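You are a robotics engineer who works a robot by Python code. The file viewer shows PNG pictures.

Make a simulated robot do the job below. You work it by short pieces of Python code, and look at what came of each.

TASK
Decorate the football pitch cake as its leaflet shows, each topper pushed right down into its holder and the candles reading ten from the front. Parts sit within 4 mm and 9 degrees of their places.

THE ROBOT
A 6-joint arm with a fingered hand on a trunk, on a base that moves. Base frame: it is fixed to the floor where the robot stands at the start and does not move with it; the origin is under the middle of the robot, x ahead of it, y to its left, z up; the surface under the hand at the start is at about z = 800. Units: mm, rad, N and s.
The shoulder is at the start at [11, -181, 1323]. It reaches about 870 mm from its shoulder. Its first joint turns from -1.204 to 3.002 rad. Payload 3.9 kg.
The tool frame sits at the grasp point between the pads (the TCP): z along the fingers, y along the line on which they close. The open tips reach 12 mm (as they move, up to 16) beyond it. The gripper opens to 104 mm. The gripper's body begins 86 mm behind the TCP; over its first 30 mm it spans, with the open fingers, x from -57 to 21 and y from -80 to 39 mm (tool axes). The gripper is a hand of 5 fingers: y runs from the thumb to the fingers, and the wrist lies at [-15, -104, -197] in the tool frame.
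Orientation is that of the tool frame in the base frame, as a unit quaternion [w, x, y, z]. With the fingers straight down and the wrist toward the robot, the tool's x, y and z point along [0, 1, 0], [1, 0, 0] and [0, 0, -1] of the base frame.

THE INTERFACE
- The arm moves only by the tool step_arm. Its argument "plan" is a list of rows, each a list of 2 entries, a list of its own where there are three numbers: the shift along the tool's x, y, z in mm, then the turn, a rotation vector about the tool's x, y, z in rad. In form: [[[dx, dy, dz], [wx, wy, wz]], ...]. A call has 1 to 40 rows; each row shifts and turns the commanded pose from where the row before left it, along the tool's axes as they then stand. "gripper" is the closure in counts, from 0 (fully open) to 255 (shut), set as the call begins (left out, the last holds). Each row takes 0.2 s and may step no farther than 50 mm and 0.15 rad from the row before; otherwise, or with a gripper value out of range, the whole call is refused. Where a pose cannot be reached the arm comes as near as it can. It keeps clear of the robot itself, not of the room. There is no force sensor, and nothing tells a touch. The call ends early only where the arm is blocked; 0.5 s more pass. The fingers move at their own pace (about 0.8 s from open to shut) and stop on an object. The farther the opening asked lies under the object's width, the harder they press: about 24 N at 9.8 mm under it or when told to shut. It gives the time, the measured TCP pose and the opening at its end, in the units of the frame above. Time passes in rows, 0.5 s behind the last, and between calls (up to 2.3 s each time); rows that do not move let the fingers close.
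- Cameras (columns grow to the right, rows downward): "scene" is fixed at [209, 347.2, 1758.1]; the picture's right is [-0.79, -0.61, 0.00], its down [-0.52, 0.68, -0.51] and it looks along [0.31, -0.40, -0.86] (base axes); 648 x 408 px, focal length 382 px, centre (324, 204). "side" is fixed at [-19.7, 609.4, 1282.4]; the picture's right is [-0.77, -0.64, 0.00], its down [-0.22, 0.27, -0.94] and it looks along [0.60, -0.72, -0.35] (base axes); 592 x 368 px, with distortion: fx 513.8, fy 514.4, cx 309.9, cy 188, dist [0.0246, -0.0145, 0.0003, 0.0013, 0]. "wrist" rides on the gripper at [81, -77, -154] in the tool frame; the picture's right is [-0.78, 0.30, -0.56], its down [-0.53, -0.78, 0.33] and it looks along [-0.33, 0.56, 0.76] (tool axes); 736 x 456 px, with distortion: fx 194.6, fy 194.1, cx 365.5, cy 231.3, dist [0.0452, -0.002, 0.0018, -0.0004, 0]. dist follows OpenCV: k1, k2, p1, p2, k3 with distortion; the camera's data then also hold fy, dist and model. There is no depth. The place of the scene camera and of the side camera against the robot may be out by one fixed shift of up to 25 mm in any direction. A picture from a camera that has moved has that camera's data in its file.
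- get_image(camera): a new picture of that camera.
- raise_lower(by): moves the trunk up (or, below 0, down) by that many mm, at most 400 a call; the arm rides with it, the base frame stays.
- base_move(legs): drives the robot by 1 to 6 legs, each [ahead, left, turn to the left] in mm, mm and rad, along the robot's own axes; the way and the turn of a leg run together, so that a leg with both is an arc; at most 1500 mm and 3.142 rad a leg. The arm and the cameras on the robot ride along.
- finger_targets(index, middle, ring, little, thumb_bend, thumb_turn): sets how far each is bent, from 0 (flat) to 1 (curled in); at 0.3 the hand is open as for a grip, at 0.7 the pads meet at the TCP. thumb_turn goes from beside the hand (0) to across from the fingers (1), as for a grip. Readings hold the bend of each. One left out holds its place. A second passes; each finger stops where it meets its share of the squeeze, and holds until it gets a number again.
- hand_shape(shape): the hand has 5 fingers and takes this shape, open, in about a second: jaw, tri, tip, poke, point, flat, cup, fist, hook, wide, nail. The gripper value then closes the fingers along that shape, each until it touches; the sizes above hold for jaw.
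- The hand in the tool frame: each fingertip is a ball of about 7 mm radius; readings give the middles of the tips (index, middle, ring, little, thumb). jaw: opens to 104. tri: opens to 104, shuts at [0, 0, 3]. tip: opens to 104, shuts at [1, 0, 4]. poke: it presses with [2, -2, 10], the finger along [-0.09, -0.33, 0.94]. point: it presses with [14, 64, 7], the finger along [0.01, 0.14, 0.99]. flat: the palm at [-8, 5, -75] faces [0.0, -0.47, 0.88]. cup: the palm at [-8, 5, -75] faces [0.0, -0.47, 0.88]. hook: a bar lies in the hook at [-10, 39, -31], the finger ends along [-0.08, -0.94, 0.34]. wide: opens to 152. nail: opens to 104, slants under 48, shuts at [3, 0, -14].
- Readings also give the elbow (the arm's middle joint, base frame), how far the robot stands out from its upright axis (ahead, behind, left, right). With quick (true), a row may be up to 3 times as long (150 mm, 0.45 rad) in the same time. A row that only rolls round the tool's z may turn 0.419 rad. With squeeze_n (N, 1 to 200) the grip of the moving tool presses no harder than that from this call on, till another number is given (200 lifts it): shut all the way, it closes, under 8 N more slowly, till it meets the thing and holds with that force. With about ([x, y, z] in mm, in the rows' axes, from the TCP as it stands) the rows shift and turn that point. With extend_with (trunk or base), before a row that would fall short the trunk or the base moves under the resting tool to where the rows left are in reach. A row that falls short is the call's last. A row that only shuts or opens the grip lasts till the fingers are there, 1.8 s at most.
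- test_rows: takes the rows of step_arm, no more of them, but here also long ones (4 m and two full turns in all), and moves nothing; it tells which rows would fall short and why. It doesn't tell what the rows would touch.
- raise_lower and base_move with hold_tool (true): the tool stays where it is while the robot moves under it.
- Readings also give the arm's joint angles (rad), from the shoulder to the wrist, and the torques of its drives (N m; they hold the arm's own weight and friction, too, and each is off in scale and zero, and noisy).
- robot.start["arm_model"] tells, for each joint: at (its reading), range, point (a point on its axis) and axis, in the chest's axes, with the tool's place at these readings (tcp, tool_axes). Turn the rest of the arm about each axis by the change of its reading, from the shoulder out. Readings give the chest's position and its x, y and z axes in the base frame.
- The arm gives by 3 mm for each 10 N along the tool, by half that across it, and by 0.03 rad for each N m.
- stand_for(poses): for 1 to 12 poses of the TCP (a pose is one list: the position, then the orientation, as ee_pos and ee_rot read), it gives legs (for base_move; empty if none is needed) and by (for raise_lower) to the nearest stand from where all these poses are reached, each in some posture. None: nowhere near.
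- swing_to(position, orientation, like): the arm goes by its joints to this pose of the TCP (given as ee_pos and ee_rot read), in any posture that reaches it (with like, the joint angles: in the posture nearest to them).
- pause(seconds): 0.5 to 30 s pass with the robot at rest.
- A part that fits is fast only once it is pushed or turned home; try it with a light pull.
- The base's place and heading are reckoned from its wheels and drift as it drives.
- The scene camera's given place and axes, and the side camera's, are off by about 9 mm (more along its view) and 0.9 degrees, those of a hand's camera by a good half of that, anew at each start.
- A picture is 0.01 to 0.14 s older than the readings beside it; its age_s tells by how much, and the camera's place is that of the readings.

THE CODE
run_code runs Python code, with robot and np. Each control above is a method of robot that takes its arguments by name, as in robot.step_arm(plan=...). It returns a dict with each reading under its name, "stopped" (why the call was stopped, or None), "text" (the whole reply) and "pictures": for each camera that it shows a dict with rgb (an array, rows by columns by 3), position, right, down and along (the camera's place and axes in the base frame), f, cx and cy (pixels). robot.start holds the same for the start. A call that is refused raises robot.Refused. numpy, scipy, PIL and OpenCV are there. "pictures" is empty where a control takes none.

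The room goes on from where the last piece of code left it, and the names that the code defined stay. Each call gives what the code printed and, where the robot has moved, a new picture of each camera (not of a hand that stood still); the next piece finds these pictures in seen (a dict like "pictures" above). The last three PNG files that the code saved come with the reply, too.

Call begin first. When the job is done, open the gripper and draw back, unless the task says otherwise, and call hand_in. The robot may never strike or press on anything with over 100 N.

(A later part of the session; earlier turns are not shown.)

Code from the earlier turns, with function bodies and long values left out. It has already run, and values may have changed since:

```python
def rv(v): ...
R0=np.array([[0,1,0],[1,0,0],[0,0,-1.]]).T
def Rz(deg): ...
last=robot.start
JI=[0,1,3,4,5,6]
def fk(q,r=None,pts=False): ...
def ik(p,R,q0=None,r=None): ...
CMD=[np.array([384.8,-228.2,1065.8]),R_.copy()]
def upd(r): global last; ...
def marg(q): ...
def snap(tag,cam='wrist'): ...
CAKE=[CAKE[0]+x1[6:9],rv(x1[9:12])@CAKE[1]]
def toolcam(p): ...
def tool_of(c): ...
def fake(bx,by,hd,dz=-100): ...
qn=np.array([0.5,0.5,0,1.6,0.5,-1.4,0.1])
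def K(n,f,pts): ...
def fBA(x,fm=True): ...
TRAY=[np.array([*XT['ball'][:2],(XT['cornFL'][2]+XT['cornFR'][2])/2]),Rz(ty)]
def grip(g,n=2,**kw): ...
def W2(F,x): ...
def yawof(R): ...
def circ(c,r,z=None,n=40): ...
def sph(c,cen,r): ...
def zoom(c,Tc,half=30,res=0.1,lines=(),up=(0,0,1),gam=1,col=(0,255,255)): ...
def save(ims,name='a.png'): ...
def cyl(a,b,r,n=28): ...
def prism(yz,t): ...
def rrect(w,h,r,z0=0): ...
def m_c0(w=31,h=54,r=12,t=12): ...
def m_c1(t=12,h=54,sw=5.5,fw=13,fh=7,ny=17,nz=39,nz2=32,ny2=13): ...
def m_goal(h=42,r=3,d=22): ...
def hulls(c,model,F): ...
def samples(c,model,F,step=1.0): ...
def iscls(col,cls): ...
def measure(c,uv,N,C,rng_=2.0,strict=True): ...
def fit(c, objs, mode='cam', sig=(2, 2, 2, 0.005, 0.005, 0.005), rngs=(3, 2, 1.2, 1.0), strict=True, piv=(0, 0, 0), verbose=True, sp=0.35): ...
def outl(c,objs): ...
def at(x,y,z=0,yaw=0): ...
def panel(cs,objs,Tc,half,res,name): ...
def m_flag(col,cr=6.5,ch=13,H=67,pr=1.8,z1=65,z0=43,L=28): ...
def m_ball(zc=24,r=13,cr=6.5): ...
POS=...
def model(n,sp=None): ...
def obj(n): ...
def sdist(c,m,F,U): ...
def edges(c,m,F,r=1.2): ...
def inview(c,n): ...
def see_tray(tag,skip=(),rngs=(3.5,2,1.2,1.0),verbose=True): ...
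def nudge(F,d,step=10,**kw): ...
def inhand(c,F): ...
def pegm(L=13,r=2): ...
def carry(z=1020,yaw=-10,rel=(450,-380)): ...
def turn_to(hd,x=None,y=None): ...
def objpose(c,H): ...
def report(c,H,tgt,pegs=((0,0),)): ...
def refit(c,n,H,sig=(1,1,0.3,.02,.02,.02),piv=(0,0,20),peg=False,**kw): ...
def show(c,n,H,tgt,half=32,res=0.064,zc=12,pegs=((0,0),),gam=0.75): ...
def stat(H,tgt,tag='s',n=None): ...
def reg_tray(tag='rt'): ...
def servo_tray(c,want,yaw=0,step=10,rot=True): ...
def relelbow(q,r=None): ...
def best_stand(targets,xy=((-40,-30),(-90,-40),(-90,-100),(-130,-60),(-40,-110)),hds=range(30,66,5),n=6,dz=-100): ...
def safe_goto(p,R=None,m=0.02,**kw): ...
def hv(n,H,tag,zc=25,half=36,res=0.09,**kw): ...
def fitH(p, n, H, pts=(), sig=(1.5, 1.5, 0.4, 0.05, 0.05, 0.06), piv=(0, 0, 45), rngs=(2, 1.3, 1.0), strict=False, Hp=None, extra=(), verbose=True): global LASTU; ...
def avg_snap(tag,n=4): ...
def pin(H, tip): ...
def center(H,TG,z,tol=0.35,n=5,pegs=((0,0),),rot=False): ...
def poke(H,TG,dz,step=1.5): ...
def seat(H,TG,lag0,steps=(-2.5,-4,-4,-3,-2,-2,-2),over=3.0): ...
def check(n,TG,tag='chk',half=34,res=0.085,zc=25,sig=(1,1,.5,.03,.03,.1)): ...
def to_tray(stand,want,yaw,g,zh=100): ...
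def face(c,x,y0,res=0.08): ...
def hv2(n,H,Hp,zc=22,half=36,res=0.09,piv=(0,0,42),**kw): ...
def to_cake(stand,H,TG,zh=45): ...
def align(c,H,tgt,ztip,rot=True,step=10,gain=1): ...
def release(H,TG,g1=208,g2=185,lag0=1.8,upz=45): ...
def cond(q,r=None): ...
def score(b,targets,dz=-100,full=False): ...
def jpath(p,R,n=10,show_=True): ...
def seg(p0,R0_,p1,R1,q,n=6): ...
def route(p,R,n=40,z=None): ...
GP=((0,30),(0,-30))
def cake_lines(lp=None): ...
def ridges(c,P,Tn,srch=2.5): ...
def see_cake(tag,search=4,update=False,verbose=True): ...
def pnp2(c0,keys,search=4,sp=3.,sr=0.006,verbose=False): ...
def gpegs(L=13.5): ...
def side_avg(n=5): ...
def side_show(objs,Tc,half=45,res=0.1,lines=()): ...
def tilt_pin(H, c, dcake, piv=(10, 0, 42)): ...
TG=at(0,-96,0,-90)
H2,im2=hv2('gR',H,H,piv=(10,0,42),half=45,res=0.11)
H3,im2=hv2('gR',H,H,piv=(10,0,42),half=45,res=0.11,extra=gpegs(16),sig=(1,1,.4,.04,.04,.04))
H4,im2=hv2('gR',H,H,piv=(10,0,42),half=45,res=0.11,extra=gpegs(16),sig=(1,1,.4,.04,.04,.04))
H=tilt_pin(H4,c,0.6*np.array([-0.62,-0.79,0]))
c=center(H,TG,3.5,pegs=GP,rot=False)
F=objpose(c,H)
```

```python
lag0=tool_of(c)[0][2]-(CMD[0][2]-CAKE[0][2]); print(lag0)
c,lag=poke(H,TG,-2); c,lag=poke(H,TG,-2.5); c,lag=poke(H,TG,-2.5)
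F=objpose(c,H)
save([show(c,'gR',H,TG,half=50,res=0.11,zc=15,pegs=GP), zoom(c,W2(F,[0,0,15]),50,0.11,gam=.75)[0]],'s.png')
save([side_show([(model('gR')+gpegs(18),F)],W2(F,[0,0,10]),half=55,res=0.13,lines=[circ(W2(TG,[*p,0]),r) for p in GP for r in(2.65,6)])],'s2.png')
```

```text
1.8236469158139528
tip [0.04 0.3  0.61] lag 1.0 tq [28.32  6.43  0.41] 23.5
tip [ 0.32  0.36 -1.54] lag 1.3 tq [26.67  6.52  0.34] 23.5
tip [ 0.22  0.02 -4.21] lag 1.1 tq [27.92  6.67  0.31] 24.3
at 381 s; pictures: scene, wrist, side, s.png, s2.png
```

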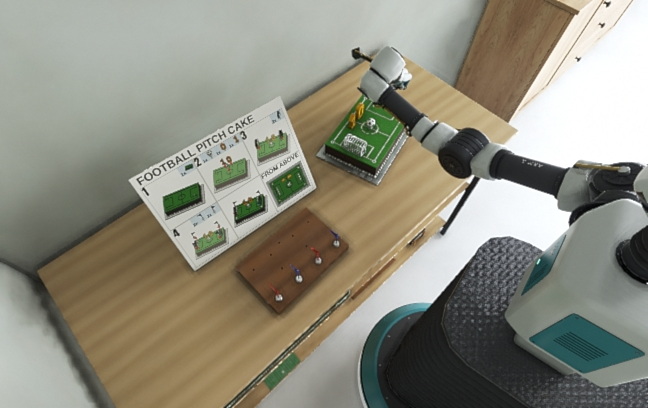

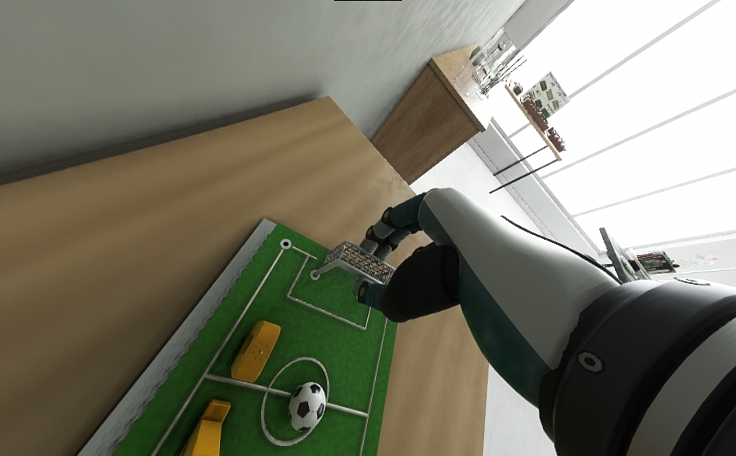

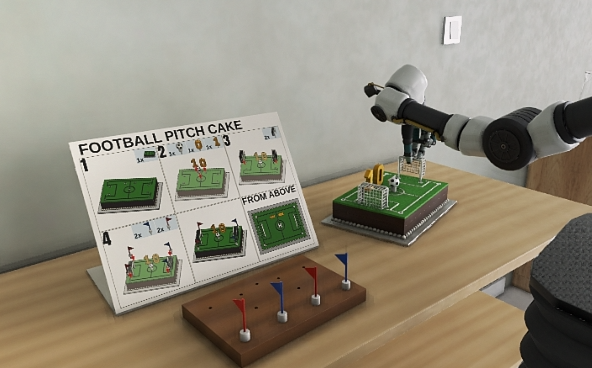

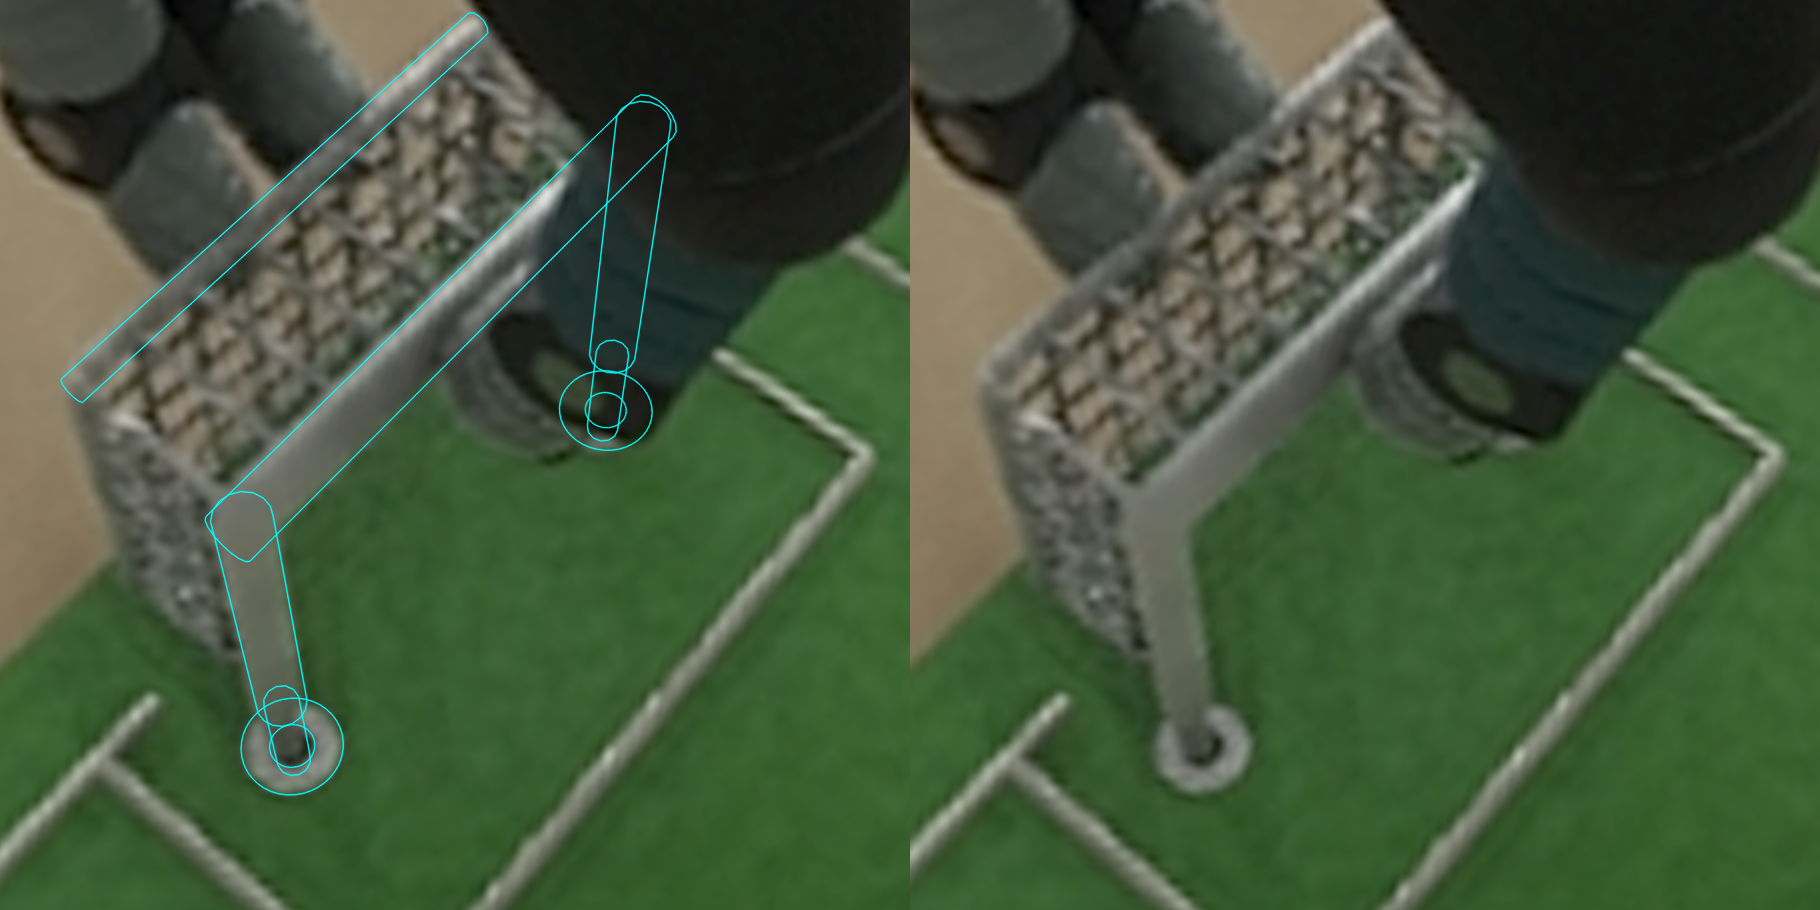

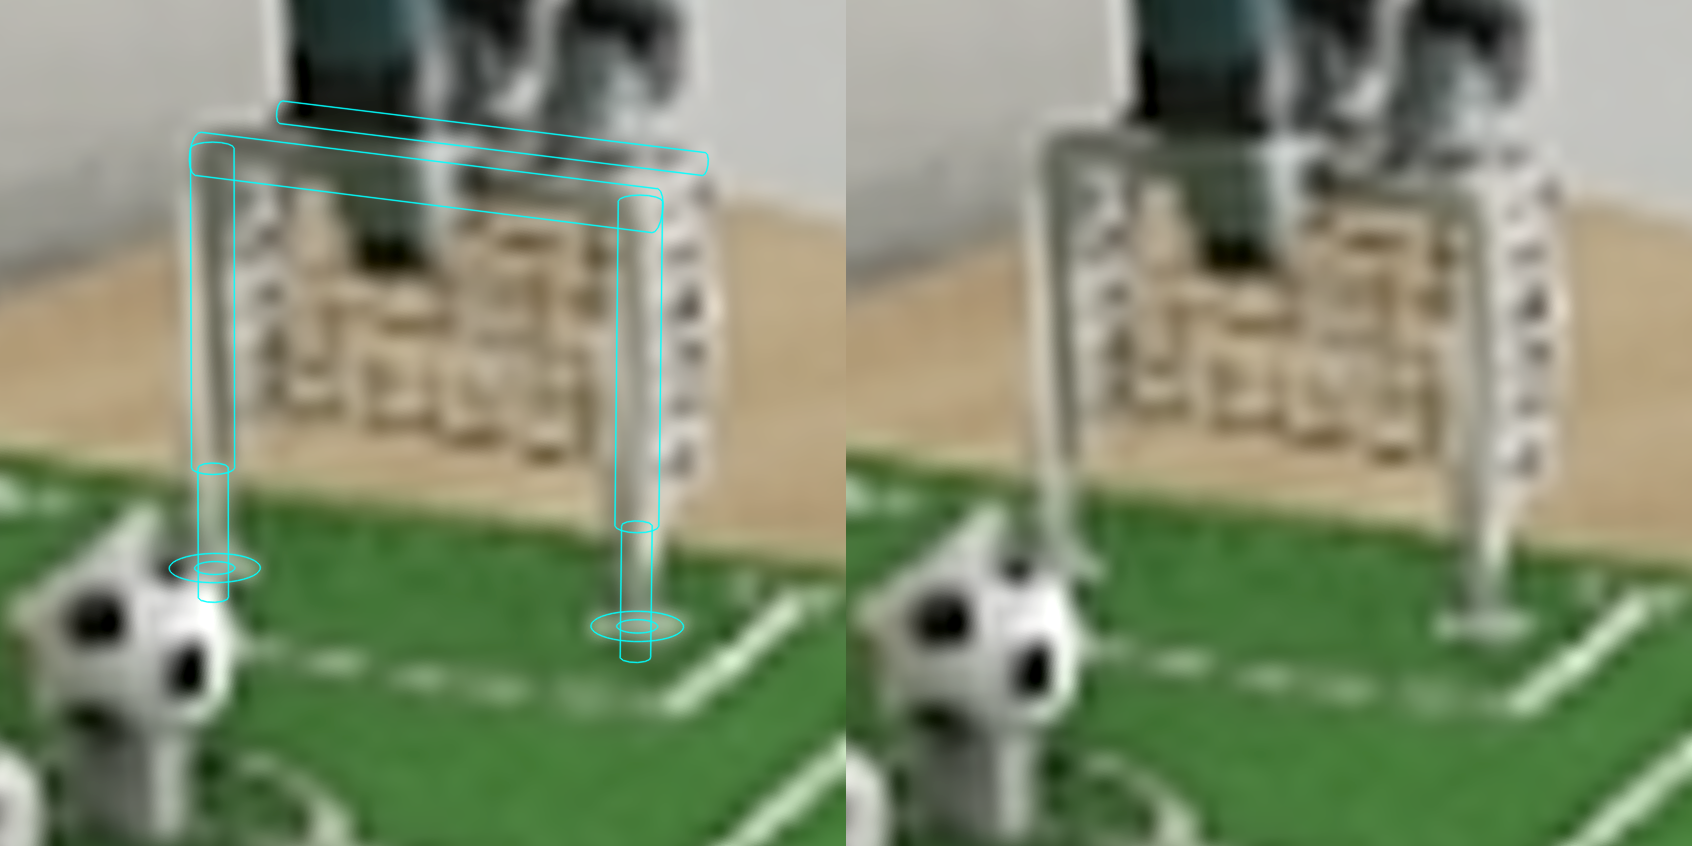

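```python
c=seat(H,TG,1.1,steps=(-4,-4,-3,-2,-2,-1.5,-1.5),over=2.7)
save([show(c,'gR',H,TG,half=50,res=0.11,zc=20,pegs=()), zoom(c,W2(TG,[0,0,20]),50,0.11,outl(c,[(model('gR'),TG)]),gam=.75)[0]],'s.png')
```

```text
tip [ 0.65  0.67 -7.63] lag 1.7 tq [26.72  6.78  0.24] 24.3
tip [  0.36   0.42 -11.9 ] lag 1.4 tq [27.99  6.65  0.39] 24.3
tip [ -0.07   0.69 -14.83] lag 1.5 tq [26.95  6.94  0.11] 24.3
tip [  0.54   0.5  -16.91] lag 1.4 tq [26.59  6.8   0.12] 24.3
tip [  0.39   0.57 -18.24] lag 2.1 tq [25.43  6.39  0.12] 24.3
tip [  0.03   0.16 -18.95] lag 2.9 tq [23.46  5.75 -0.22] 24.3
tip [  0.05   0.03 -19.24] lag 4.1 tq [23.13  5.33  0.1 ] 24.4
at 385 s; pictures: scene, wrist, side, s.png
```

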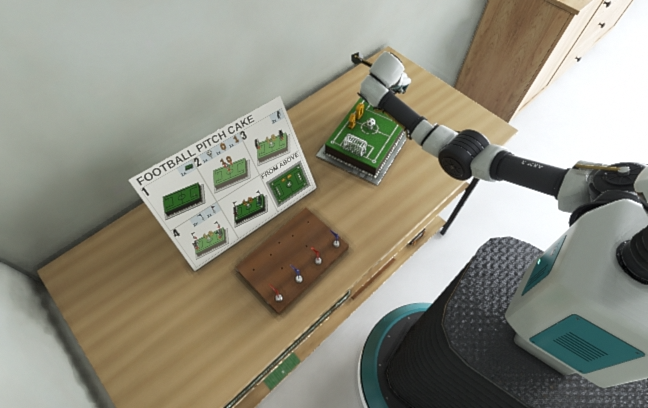

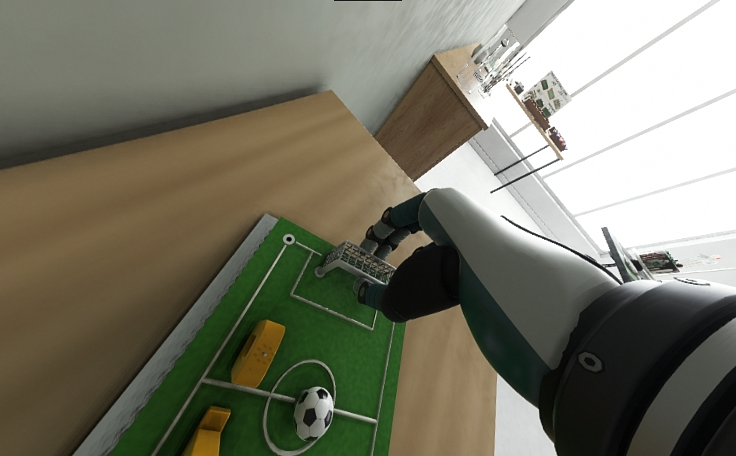

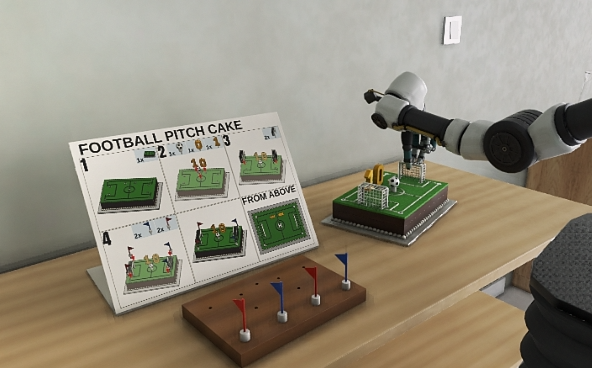

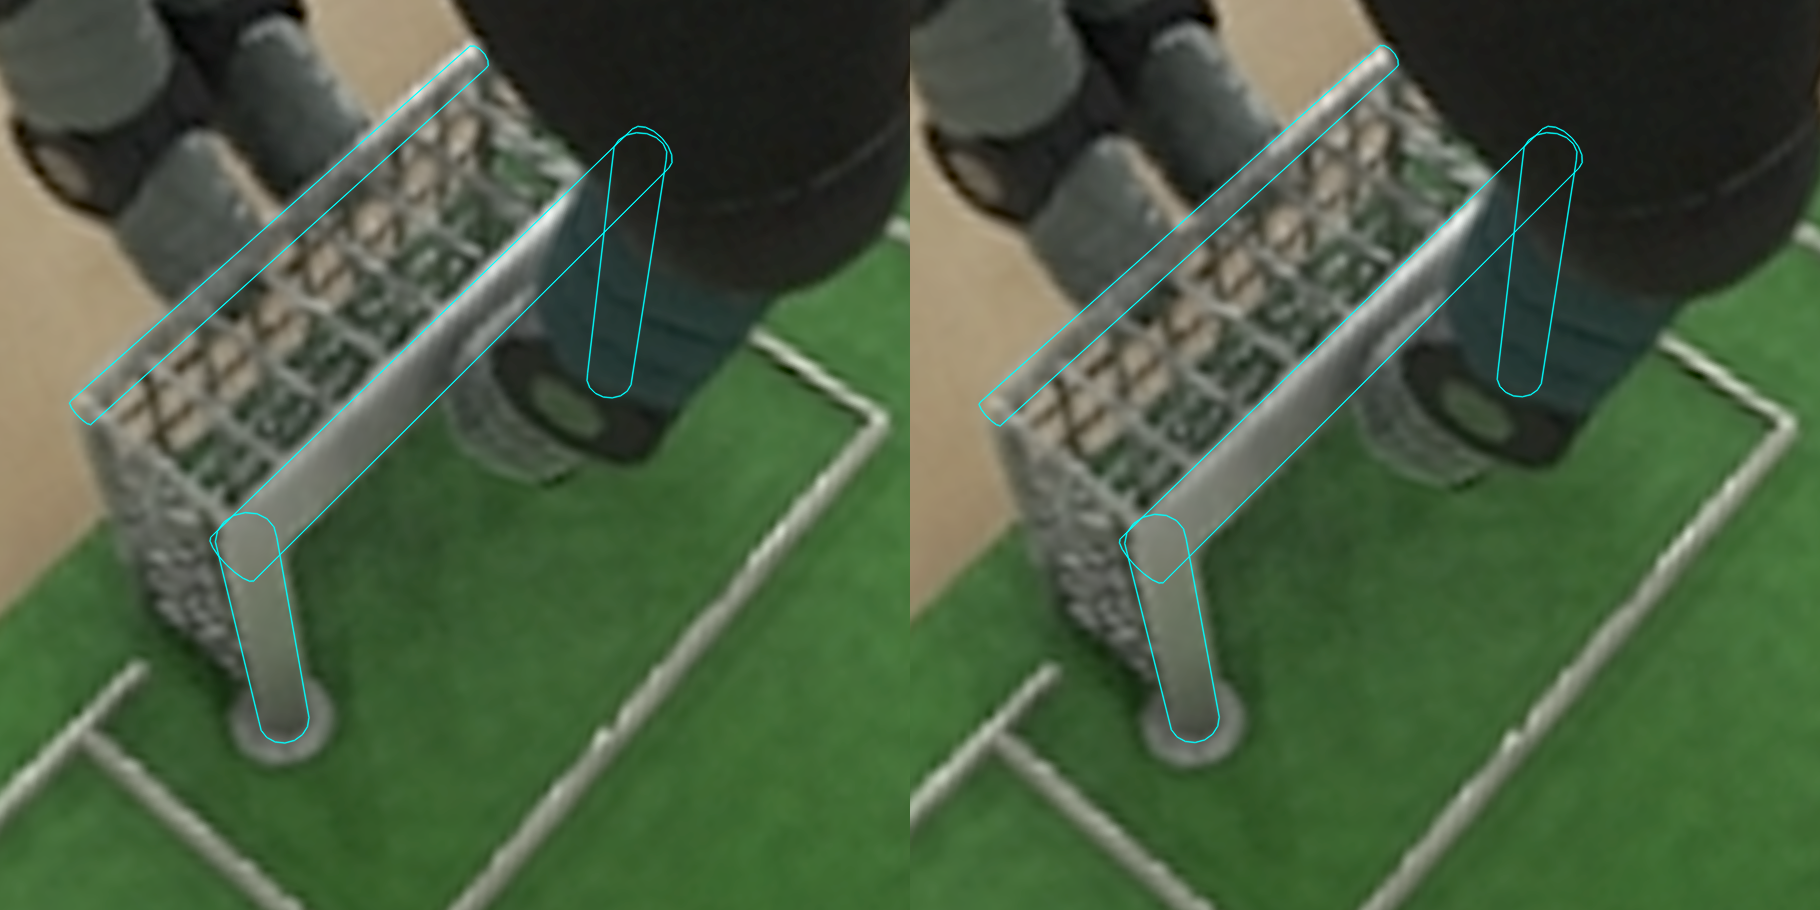

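```python
release(H,TG,g1=178,g2=155,lag0=1.8,upz=50)
TGR=TG
im=check('gR',TGR,half=55,res=0.13,zc=22)
save([im,side_show([(model('gR'),TGR)],W2(TGR,[0,0,22]),half=55,res=0.13)[:,:846]],'s.png')
```

```text
tip [ -0.1   -0.06 -19.08] lag 2.0 tq [23.98  5.91 -0.34] 24.5
open 30.4 tips [[8.9, 23.4, 4.1], [-8.9, 22.2, 3.4], [-24.4, -7.8, -56.0], [-36.2, -8.4, -62.4], [-0.5, -23.5, 3.2]] bend [0.58, 0.58, 0.95, 0.96, 0.59, 1.0]
open 38.1 tips [[9.2, 27.5, 4.0], [-8.8, 26.5, 3.3], [-24.6, -6.6, -55.6], [-36.2, -8.4, -62.4], [-0.2, -27.8, 2.8]] bend [0.55, 0.55, 0.95, 0.96, 0.55, 1.0]
at [ 581.4 -498.5  949. ] err [ 2.58 -1.39  0.32] rot [-0.19 -0.   -0.13] open 38.1 q [ 1.04  0.21  0.81 -0.5  -1.61  1.27] 
fit n 109 mad 0.08 d [-0.2   2.29 -0.13] [ 2.78 -0.07  0.17] bias 0.40
gR offset [-0.2   2.29 -0.13] rot [ 2.78 -0.07  0.17]
at 391 s; pictures: scene, wrist, side, s.png
```

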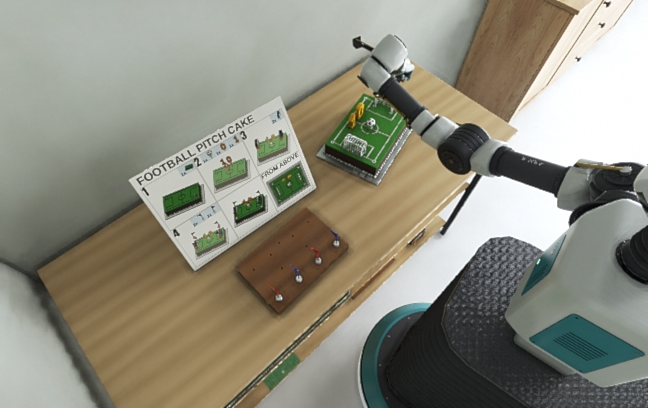

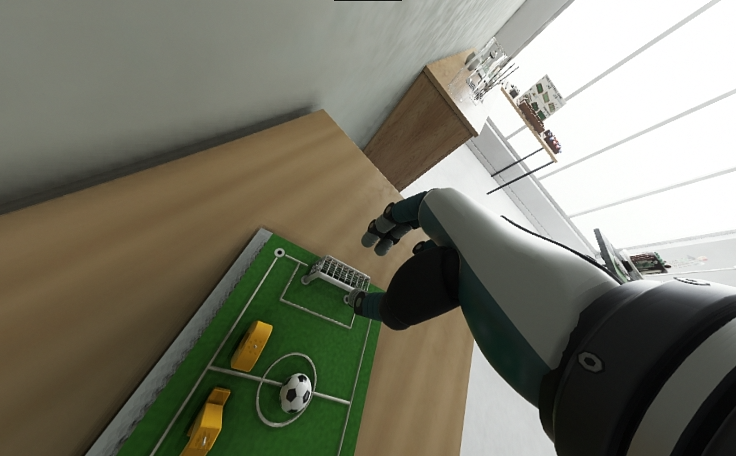

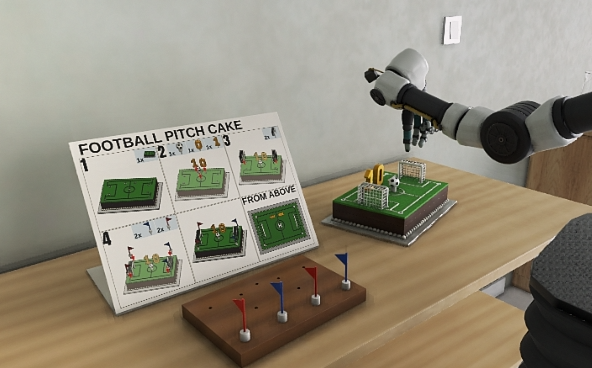

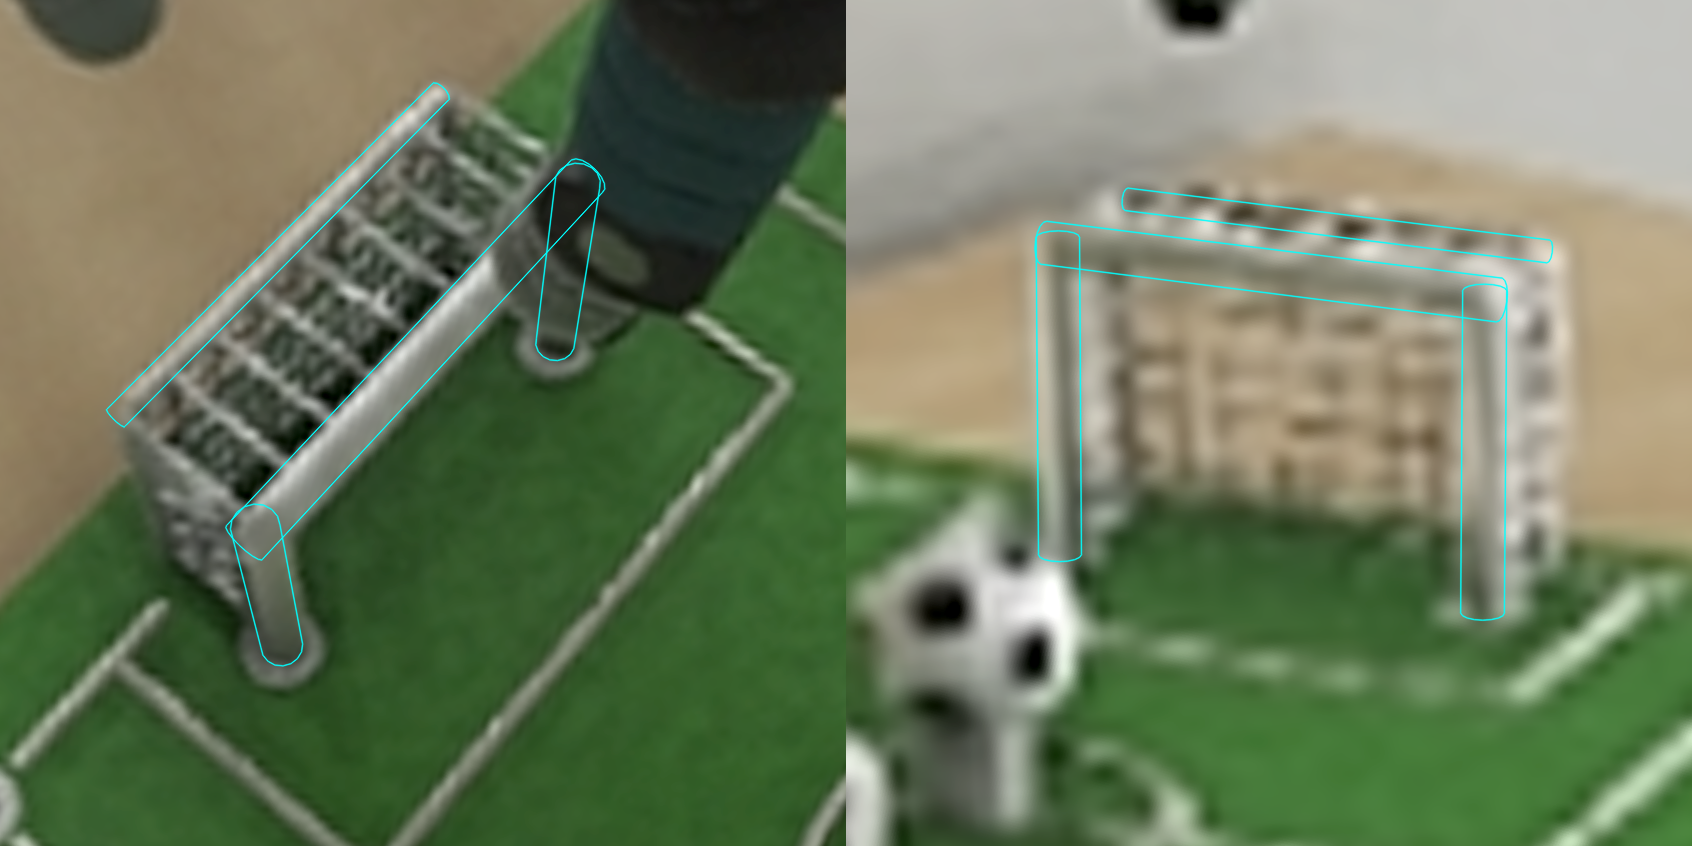

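```python
safe_goto([CMD[0][0]-10,CMD[0][1],1025],step=20)
XY=((-40,-30),(-90,-30),(-130,-30),(-40,-110),(-90,-100),(-130,-100),(-130,-200),(-60,-200))
for n,yaw in (('f1',90),('f3',90),('f2',-90),('f4',-90),('f1',-90),('f2',90),('f4',90)):
    p=W2(TRAY,[POS[n][0]+9,POS[n][1],57]); Rg=TRAY[1]@Rz(yaw)@R0
    print(n,yaw,p,best_stand([(p,Rg),(p+[0,0,110],Rg)],xy=XY,hds=range(-10,101,10),n=4))
```

```text
at [ 568.7 -498.2 1025.3] err [-0.12 -1.09  0.3 ] rot [-0.07  0.   -0.12] open 38.1 q [ 1.12  0.23  0.93 -0.52 -1.76  1.16] 
f1 90 [468.55 201.56 882.81] [((0.54, 0.54, 430, 1002, 0.21), -130, -30, 60), ((0.46, 0.46, 367, 1180, 0.244), -130, -200, 50), ((0.44, 0.49, 424, 994, 0.176), -90, -30, 60), ((0.42, 0.7, 458, 1037, 0.168), -130, -200, 80)]
f3 90 [448.97  63.57 882.81] [((0.4, 0.4, 402, 977, 0.259), -130, -200, 60), ((0.4, 0.4, 391, 964, 0.206), -90, -100, 50), ((0.39, 0.39, 401, 1018, 0.243), -130, -100, 50), ((0.33, 0.33, 371, 950, 0.216), -60, -200, 60)]
f2 -90 [458.73 132.61 882.81] [((-0.09, -0.09, 350, 1352, 0.0), -130, -30, 30), ((-0.11, -0.11, 505, 1148, 0.034), -130, -200, 100), ((-0.13, -0.13, 365, 1338, 0.0), -130, -100, 40), ((-0.16, -0.16, 506, 1151, 0.028), -60, -200, 100)]
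f4 -90 [439.18  -5.44 882.81] [((-0.12, -0.12, 340, 1335, 0.0), -130, -200, 30), ((-0.28, -0.28, 310, 1321, 0.019), -130, -100, 20), ((-0.37, -0.37, 360, 1276, 0.025), -130, -200, 40), ((-0.39, -0.39, 305, 1328, 0.009), -130, -30, 10)]
f1 -90 [468.55 201.56 882.81] [((-0.16, -0.16, 367, 1352, 0.0), -130, -30, 40), ((-0.18, -0.18, 506, 1152, 0.04), -130, -30, 90), ((-0.19, -0.19, 410, 1311, 0.0), -130, -100, 60), ((-0.24, -0.24, 388, 1298, 0.027), -130, -30, 50)]
f2 90 [458.73 132.61 882.81] [((0.54, 0.54, 431, 1004, 0.221), -130, -200, 70), ((0.52, 0.54, 428, 999, 0.204), -130, -100, 60), ((0.49, 0.49, 409, 979, 0.194), -60, -200, 70), ((0.43, 0.45, 421, 990, 0.172), -90, -100, 60)]
f4 90 [439.18  -5.44 882.81] [((0.36, 0.47, 443, 1097, 0.151), -130, -30, 40), ((0.28, 0.28, 374, 997, 0.282), -130, -200, 50), ((0.27, 0.27, 365, 990, 0.229), -90, -100, 40), ((0.26, 0.26, 376, 1025, 0.272), -130, -100, 40)]
at 392 s; pictures: scene, wrist, side
```

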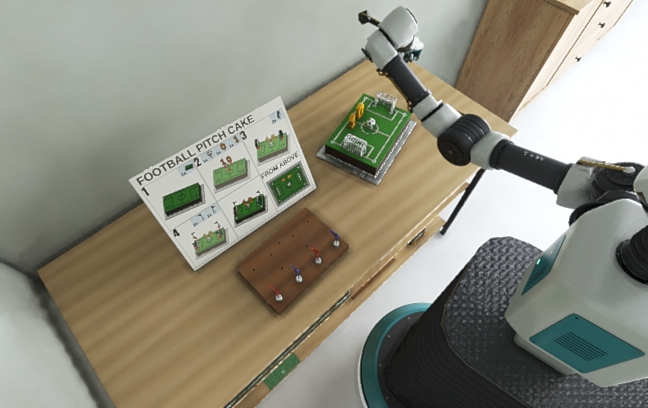

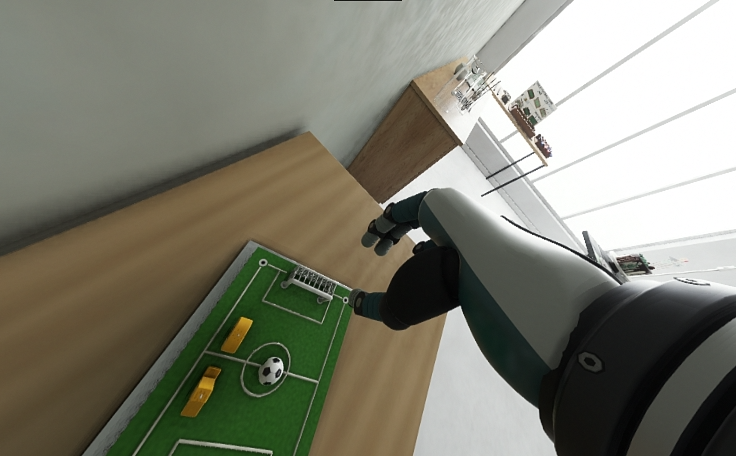

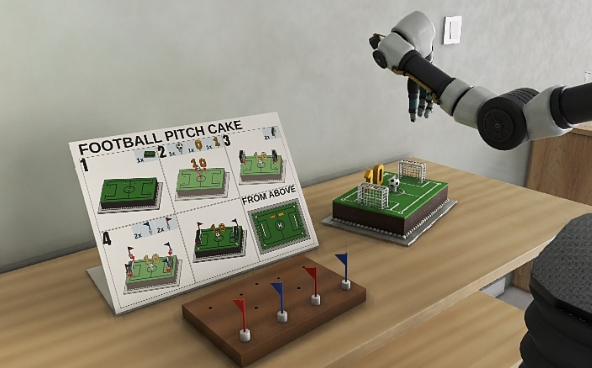

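```python
for g in (200,225,240,248,255):
    grip(g,n=2,squeeze_n=6)
p=avg_snap('tri') if False else snap('tri'); ct=toolcam(p); im1=zoom(ct,[0,0,-5],45,0.11,up=(0,0,-1),gam=.7)[0]
grip(180)
r=upd(robot.hand_shape(shape='tip')); print(r['fingertips'])
for g in (150,200,225,240,248,255):
    grip(g,n=2,squeeze_n=6)
p=snap('tip'); ct=toolcam(p); im2=zoom(ct,[0,0,-5],45,0.11,up=(0,0,-1),gam=.7)[0]
save([im1,im2],'s.png')
```

```text
open 22.9 tips [[8.5, 18.3, 4.1], [-9.3, 18.0, 3.9], [-24.6, -6.6, -55.6], [-36.2, -8.4, -62.4], [-0.1, -18.3, 2.1]] bend [0.61, 0.62, 0.95, 0.96, 0.61, 1.0]
open 11.6 tips [[9.2, 12.6, 4.5], [-8.9, 13.9, 3.5], [-25.5, -7.3, -55.7], [-37.3, -7.9, -61.8], [-0.5, -14.8, 3.6]] bend [0.65, 0.65, 0.95, 0.96, 0.66, 1.0]
open 7.1 tips [[8.9, 11.3, 4.5], [-8.4, 9.5, 2.4], [-25.5, -7.3, -55.7], [-36.0, -7.5, -61.8], [-1.0, -9.3, 2.1]] bend [0.68, 0.69, 0.95, 0.96, 0.67, 1.0]
open 3.5 tips [[8.2, 7.8, 4.3], [-9.1, 8.1, 4.2], [-25.5, -7.3, -55.7], [-36.0, -7.5, -61.8], [0.2, -7.1, 1.7]] bend [0.69, 0.7, 0.96, 0.97, 0.69, 1.0]
open 0.1 tips [[9.1, 3.4, 4.1], [-9.1, 4.2, 4.0], [-24.0, -7.0, -59.1], [-36.7, -8.3, -64.9], [0.1, -3.8, 2.0]] bend [0.71, 0.71, 0.98, 0.99, 0.7, 1.0]
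open 29.7 tips [[8.9, 21.9, 4.4], [-7.7, 21.6, 4.5], [-25.1, -6.8, -55.1], [-36.0, -8.0, -61.4], [0.4, -23.8, 2.7]] bend [0.58, 0.59, 0.95, 0.96, 0.59, 1.0]
[[0.7, 56.2, 3.2], [-9.0, -3.8, -43.7], [-25.1, -6.8, -55.1], [-36.0, -8.0, -61.4], [0.0, -58.9, 2.4]]
open 42.9 tips [[-0.3, 27.6, 3.4], [-9.5, -3.2, -47.8], [-25.1, -6.8, -55.1], [-36.0, -8.0, -61.4], [-0.7, -29.2, 2.8]] bend [0.53, 0.93, 0.95, 0.96, 0.54, 1.0]
open 19.9 tips [[-0.4, 18.0, 4.6], [-9.5, -3.2, -47.8], [-25.1, -6.8, -55.1], [-36.0, -8.0, -61.4], [0.7, -19.1, 3.3]] bend [0.61, 0.93, 0.95, 0.96, 0.63, 1.0]
open 13.9 tips [[1.1, 12.8, 3.9], [-8.1, -4.0, -47.6], [-25.1, -6.8, -55.1], [-36.7, -8.0, -62.5], [-0.5, -14.3, 3.0]] bend [0.65, 0.93, 0.95, 0.96, 0.65, 1.0]
open 10.7 tips [[2.2, 5.8, 1.7], [-8.2, -2.3, -59.1], [-25.3, -4.8, -65.9], [-36.9, -5.7, -70.7], [0.0, -6.9, 1.3]] bend [0.71, 1.0, 1.0, 1.0, 0.67, 1.0]
open 3.2 tips [[1.4, 9.1, 4.2], [-9.1, -4.2, -47.7], [-25.1, -6.7, -55.5], [-36.3, -8.1, -62.2], [0.2, -9.4, 2.7]] bend [0.68, 0.93, 0.95, 0.96, 0.69, 1.0]
open 0.1 tips [[2.0, 3.9, 4.5], [-9.1, -3.7, -51.5], [-24.3, -7.2, -59.3], [-35.2, -7.3, -64.2], [-0.8, -5.7, 3.0]] bend [0.7, 0.95, 0.98, 0.99, 0.7, 1.0]
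at 413 s; pictures: scene, wrist, side, s.png
```

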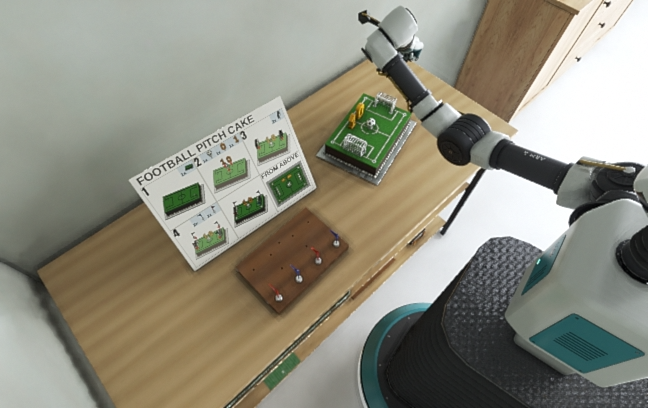

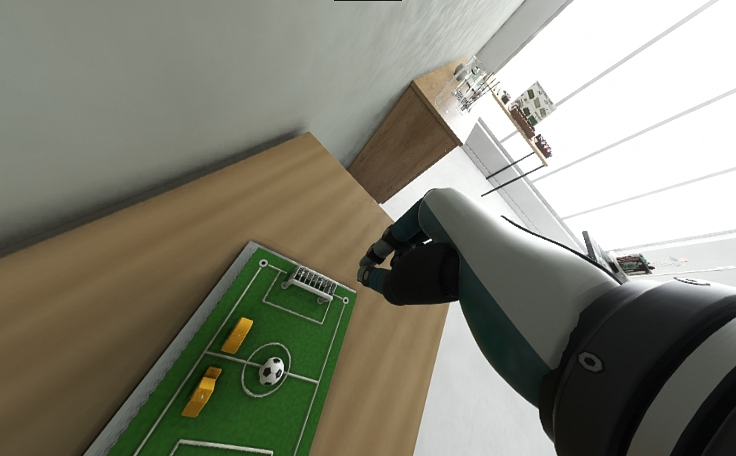

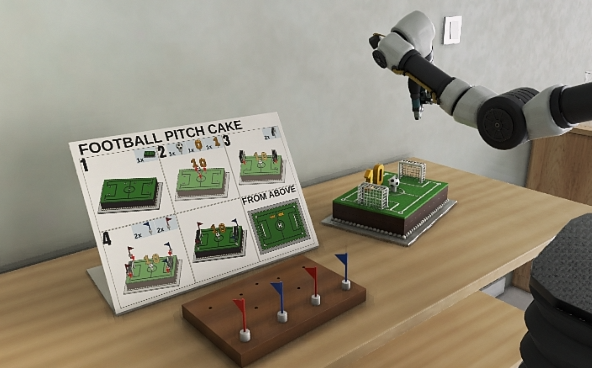

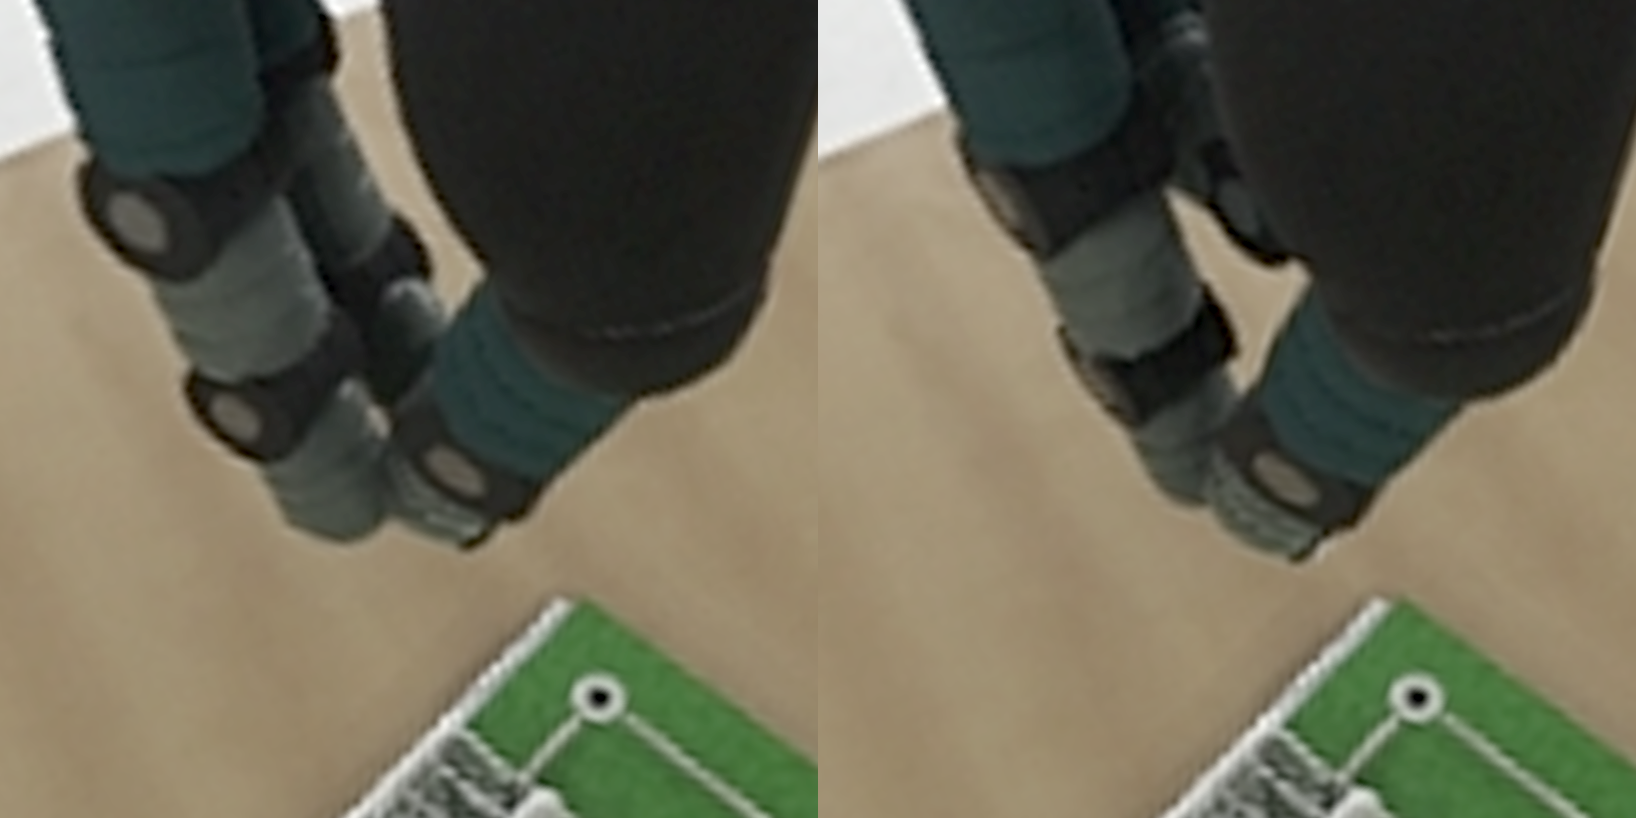

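```python
grip(150); r=upd(robot.hand_shape(shape='tri')); grip(190)
am=robot.start['arm_model']; print(am if len(str(am))<2500 else str(am)[:2500]); print(qn,JI)
```

```text
open 39.3 tips [[0.6, 28.4, 4.5], [-8.4, -3.7, -46.6], [-25.2, -7.2, -56.5], [-35.9, -8.8, -62.2], [0.5, -29.9, 4.0]] bend [0.53, 0.93, 0.95, 0.96, 0.54, 1.0]
open 25.3 tips [[9.4, 19.9, 4.6], [-8.8, 19.9, 3.8], [-24.6, -7.6, -55.4], [-35.9, -8.8, -62.2], [0.2, -21.3, 2.7]] bend [0.6, 0.6, 0.95, 0.96, 0.6, 1.0]
{'at': [0.22742, 0.82153, 0.0, 2.29249, -2.40646, 1.67499, -2.63492], 'range': [[-1.15192, 2.96706], [-0.40143, 2.56563], [0.0, 0.0], [0.03491, 2.51327], [-2.86234, 2.86234], [-2.00713, 2.00713], [-3.00197, 3.00197]], 'point': [[39.7, -107.4, 1.4], [39.7, -177.1, 1.6], [54.9, -250.0, -64.0], [119.7, -420.1, -210.4], [203.4, -389.5, -162.0], [309.3, -235.5, -55.5], [342.6, -235.7, -99.3]], 'axis': [[0.0, -1.0, 0.0031], [-0.9742, -0.0007, -0.2258], [0.0, 0.0, 0.0], [-0.1653, -0.6788, 0.7154], [0.6297, 0.4857, 0.6063], [-0.3864, 0.8729, -0.2979], [0.6048, -0.0041, -0.7964]], 'slides': [False, False, False, False, False, False, False], 'tcp': [414.5, -221.5, -252.4], 'tool_axes': [[0.0, 1.0, -0.0051], [1.0, 0.0, 0.0037], [0.0037, -0.0051, -1.0]]}
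[ 0.5  0.5  0.   1.6  0.5 -1.4  0.1] [0, 1, 3, 4, 5, 6]
at 417 s; pictures: scene, wrist, side
```

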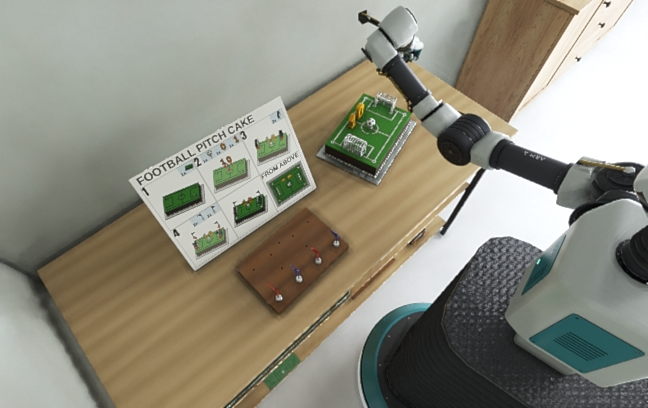

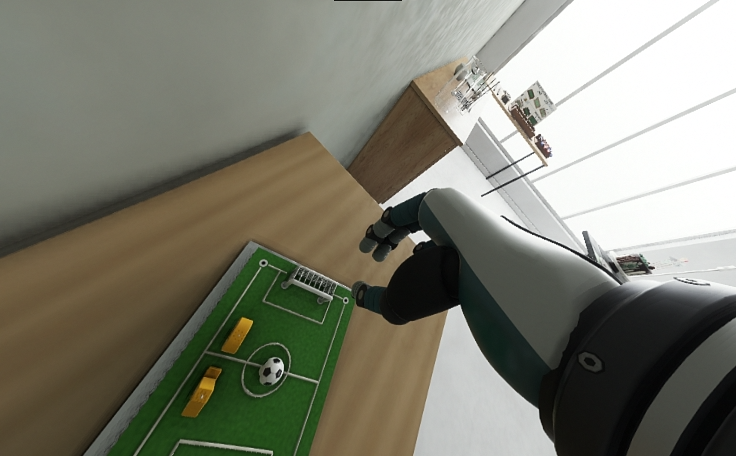

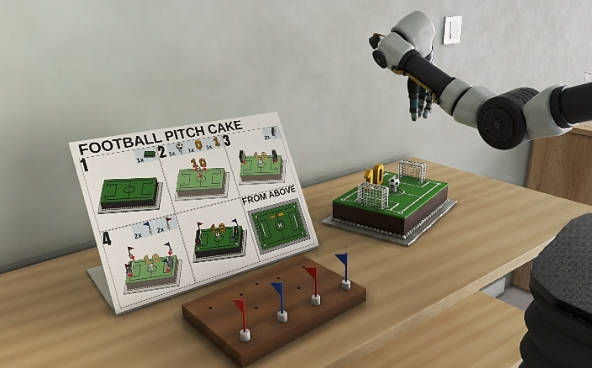

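```python
import time
def sc2(b,p,R,dz=-100,q0=None):
    r=fake(*b,dz); q,e=ik(np.array(p,float),R,qn if q0 is None else q0,r); E=fk(q,r,True)[2][3]
    m=marg(q)-e/100; cd=cond(q,r); es=np.hypot(E[0]-b[0],E[1]-b[1])
    return round(min(m,(es-230)/100,(cd-0.03)*3),2),round(m,2),round(es),round(E[2]),round(float(cd),2),np.round(q[JI],2)
t0=time.time()
for n in ('f4','f2'):
  p=W2(TRAY,[POS[n][0]+9,POS[n][1],57]); out=[]
  for tilt in (0,25,-25):
    Rg=TRAY[1]@Rz(-90)@R0@rv([0,np.radians(tilt),0]); out=[]
    for bx,by in ((-130,-30),(-200,-30),(-130,-150),(-230,-150),(-130,-300),(-250,-300)):
        for hd in range(10,91,10):
            out.append((sc2((bx,by,hd),p,Rg),bx,by,hd))
    out.sort(key=lambda x:-x[0][0]); print(n,tilt,Rg[:,2]); [print('   ',o) for o in out[:3]]
print(time.time()-t0)
for nm,xy in (('FR',(-72,-112)),('BR',(72,-112))):
    p=W2(CAKE,[xy[0],xy[1]+9,57]); Rg=CAKE[1]@Rz(180)@R0; out=[]
    for bx,by in ((-40,-200),(-40,-400),(-40,-550),(-40,-700),(0,-850)):
        for hd in range(30,131,10):
            out.append((sc2((bx,by,hd),p,Rg,q0=np.array([0.36,1.12,0,1.61,1.7,-1.53,-1.0])),bx,by,hd))
    out.sort(key=lambda x:-x[0][0]); print(nm); [print('   ',o) for o in out[:4]]
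```

```text
f4 0 [ 0.  0. -1.]
    ((np.float64(0.06), 0.09, 414, 1123, 0.05, array([ 1.23,  0.19,  0.26, -0.37, -1.91,  2.35])), -230, -150, 50)
    ((-0.04, -0.04, 358, 1063, 0.19, array([ 1.04, -0.04,  0.62, -0.56, -2.01,  2.14])), -200, -30, 30)
    ((-0.05, -0.05, 403, 1134, 0.03, array([ 1.27,  0.09,  0.21, -0.27, -2.01,  2.63])), -130, -300, 60)
f4 25 [ 0.42 -0.06 -0.91]
    ((0.19, 0.19, 348, 1055, 0.19, array([ 1.01, -0.08,  0.57, -0.76, -1.81,  2.55])), -230, -150, 40)
    ((0.16, 0.16, 482, 1309, 0.23, array([-0.99,  2.32,  1.64,  2.04, -1.24, -2.62])), -130, -300, 90)
    ((0.15, 0.15, 290, 985, 0.36, array([ 0.74, -0.14,  1.07, -0.88, -1.86,  2.26])), -200, -30, 30)
f4 -25 [-0.42  0.06 -0.91]
    ((-0.03, -0.03, 488, 1153, 0.05, array([ 1.17,  0.85,  0.03,  0.03, -2.01,  2.04])), -230, -150, 80)
    ((-0.09, -0.09, 447, 1151, 0.04, array([ 1.29,  0.4 ,  0.03, -0.21, -2.01,  1.99])), -200, -30, 50)
    ((np.float64(-0.09), 0.07, 513, 1217, 0.0, array([-0.6 ,  1.63,  1.2 ,  1.92, -1.78,  2.51])), -200, -30, 80)
f2 0 [ 0.  0. -1.]
    ((-0.01, -0.01, 407, 1128, 0.04, array([ 1.25,  0.12,  0.24, -0.28, -2.01,  2.59])), -130, -150, 60)
    ((np.float64(-0.09), 0.0, 350, 1150, 0.0, array([ 1.31, -0.27,  0.09, -0.46, -1.88,  2.49])), -130, -30, 30)
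    ((np.float64(-0.09), 0.08, 414, 1145, 0.0, array([ 1.3 ,  0.15,  0.12, -0.37, -1.86,  2.41])), -200, -30, 50)
f2 25 [ 0.42 -0.06 -0.91]
    ((0.19, 0.19, 346, 1063, 0.17, array([ 1.04, -0.11,  0.52, -0.76, -1.81,  2.59])), -200, -30, 40)
    ((0.18, 0.18, 488, 1303, 0.22, array([-0.97,  2.25,  1.63,  1.97, -1.27, -2.63])), -130, -150, 90)
    ((0.12, 0.12, 352, 1092, 0.1, array([ 1.13, -0.16,  0.35, -0.69, -1.89,  2.82])), -130, -150, 50)
f2 -25 [-0.42  0.06 -0.91]
    ((-0.07, -0.07, 486, 1153, 0.05, array([ 1.18,  0.82,  0.03,  0.04, -2.01,  2.07])), -200, -30, 80)
    ((-0.15, -0.15, 471, 1157, 0.05, array([ 1.27,  0.62,  0.03, -0.06, -2.01,  2.11])), -200, -30, 70)
    ((-0.21, -0.21, 419, 1156, 0.04, array([ 1.33,  0.17,  0.03, -0.13, -2.01,  2.23])), -130, -30, 50)
28.571341514587402
FR
    ((0.18, 0.18, 496, 1115, 0.16, array([ 0.25,  1.22,  1.42,  1.85, -1.83, -1.68])), 0, -850, 90)
    ((0.14, 0.14, 510, 1175, 0.09, array([-0.07,  1.44,  1.7 ,  1.95, -1.86, -2.18])), -40, -400, 50)
    ((-0.01, -0.01, 492, 1104, 0.17, array([ 0.18,  1.19,  1.7 ,  1.84, -2.01, -1.88])), -40, -550, 60)
    ((-0.05, -0.05, 425, 1201, 0.08, array([ 1.47,  0.18,  0.03,  0.49, -1.93, -2.31])), 0, -850, 60)
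BR
    ((0.04, 0.04, 510, 1175, 0.05, array([-0.02,  1.44,  0.86,  1.89, -1.97, -2.5 ])), -40, -550, 80)
    ((np.float64(0.01), 0.08, 512, 1195, 0.03, array([-0.23,  1.52,  0.88,  1.97, -1.92, -2.72])), -40, -400, 70)
    ((np.float64(-0.07), -0.06, 510, 1171, 0.01, array([ 0.09,  1.42,  0.39,  1.78, -2.01, -2.62])), -40, -700, 100)
    ((-0.08, -0.08, 513, 1207, 0.01, array([-1.15,  1.69,  0.48,  2.86, -1.82, -2.96])), -40, -550, 90)
at 417 s; pictures: none, as the robot has not moved
```

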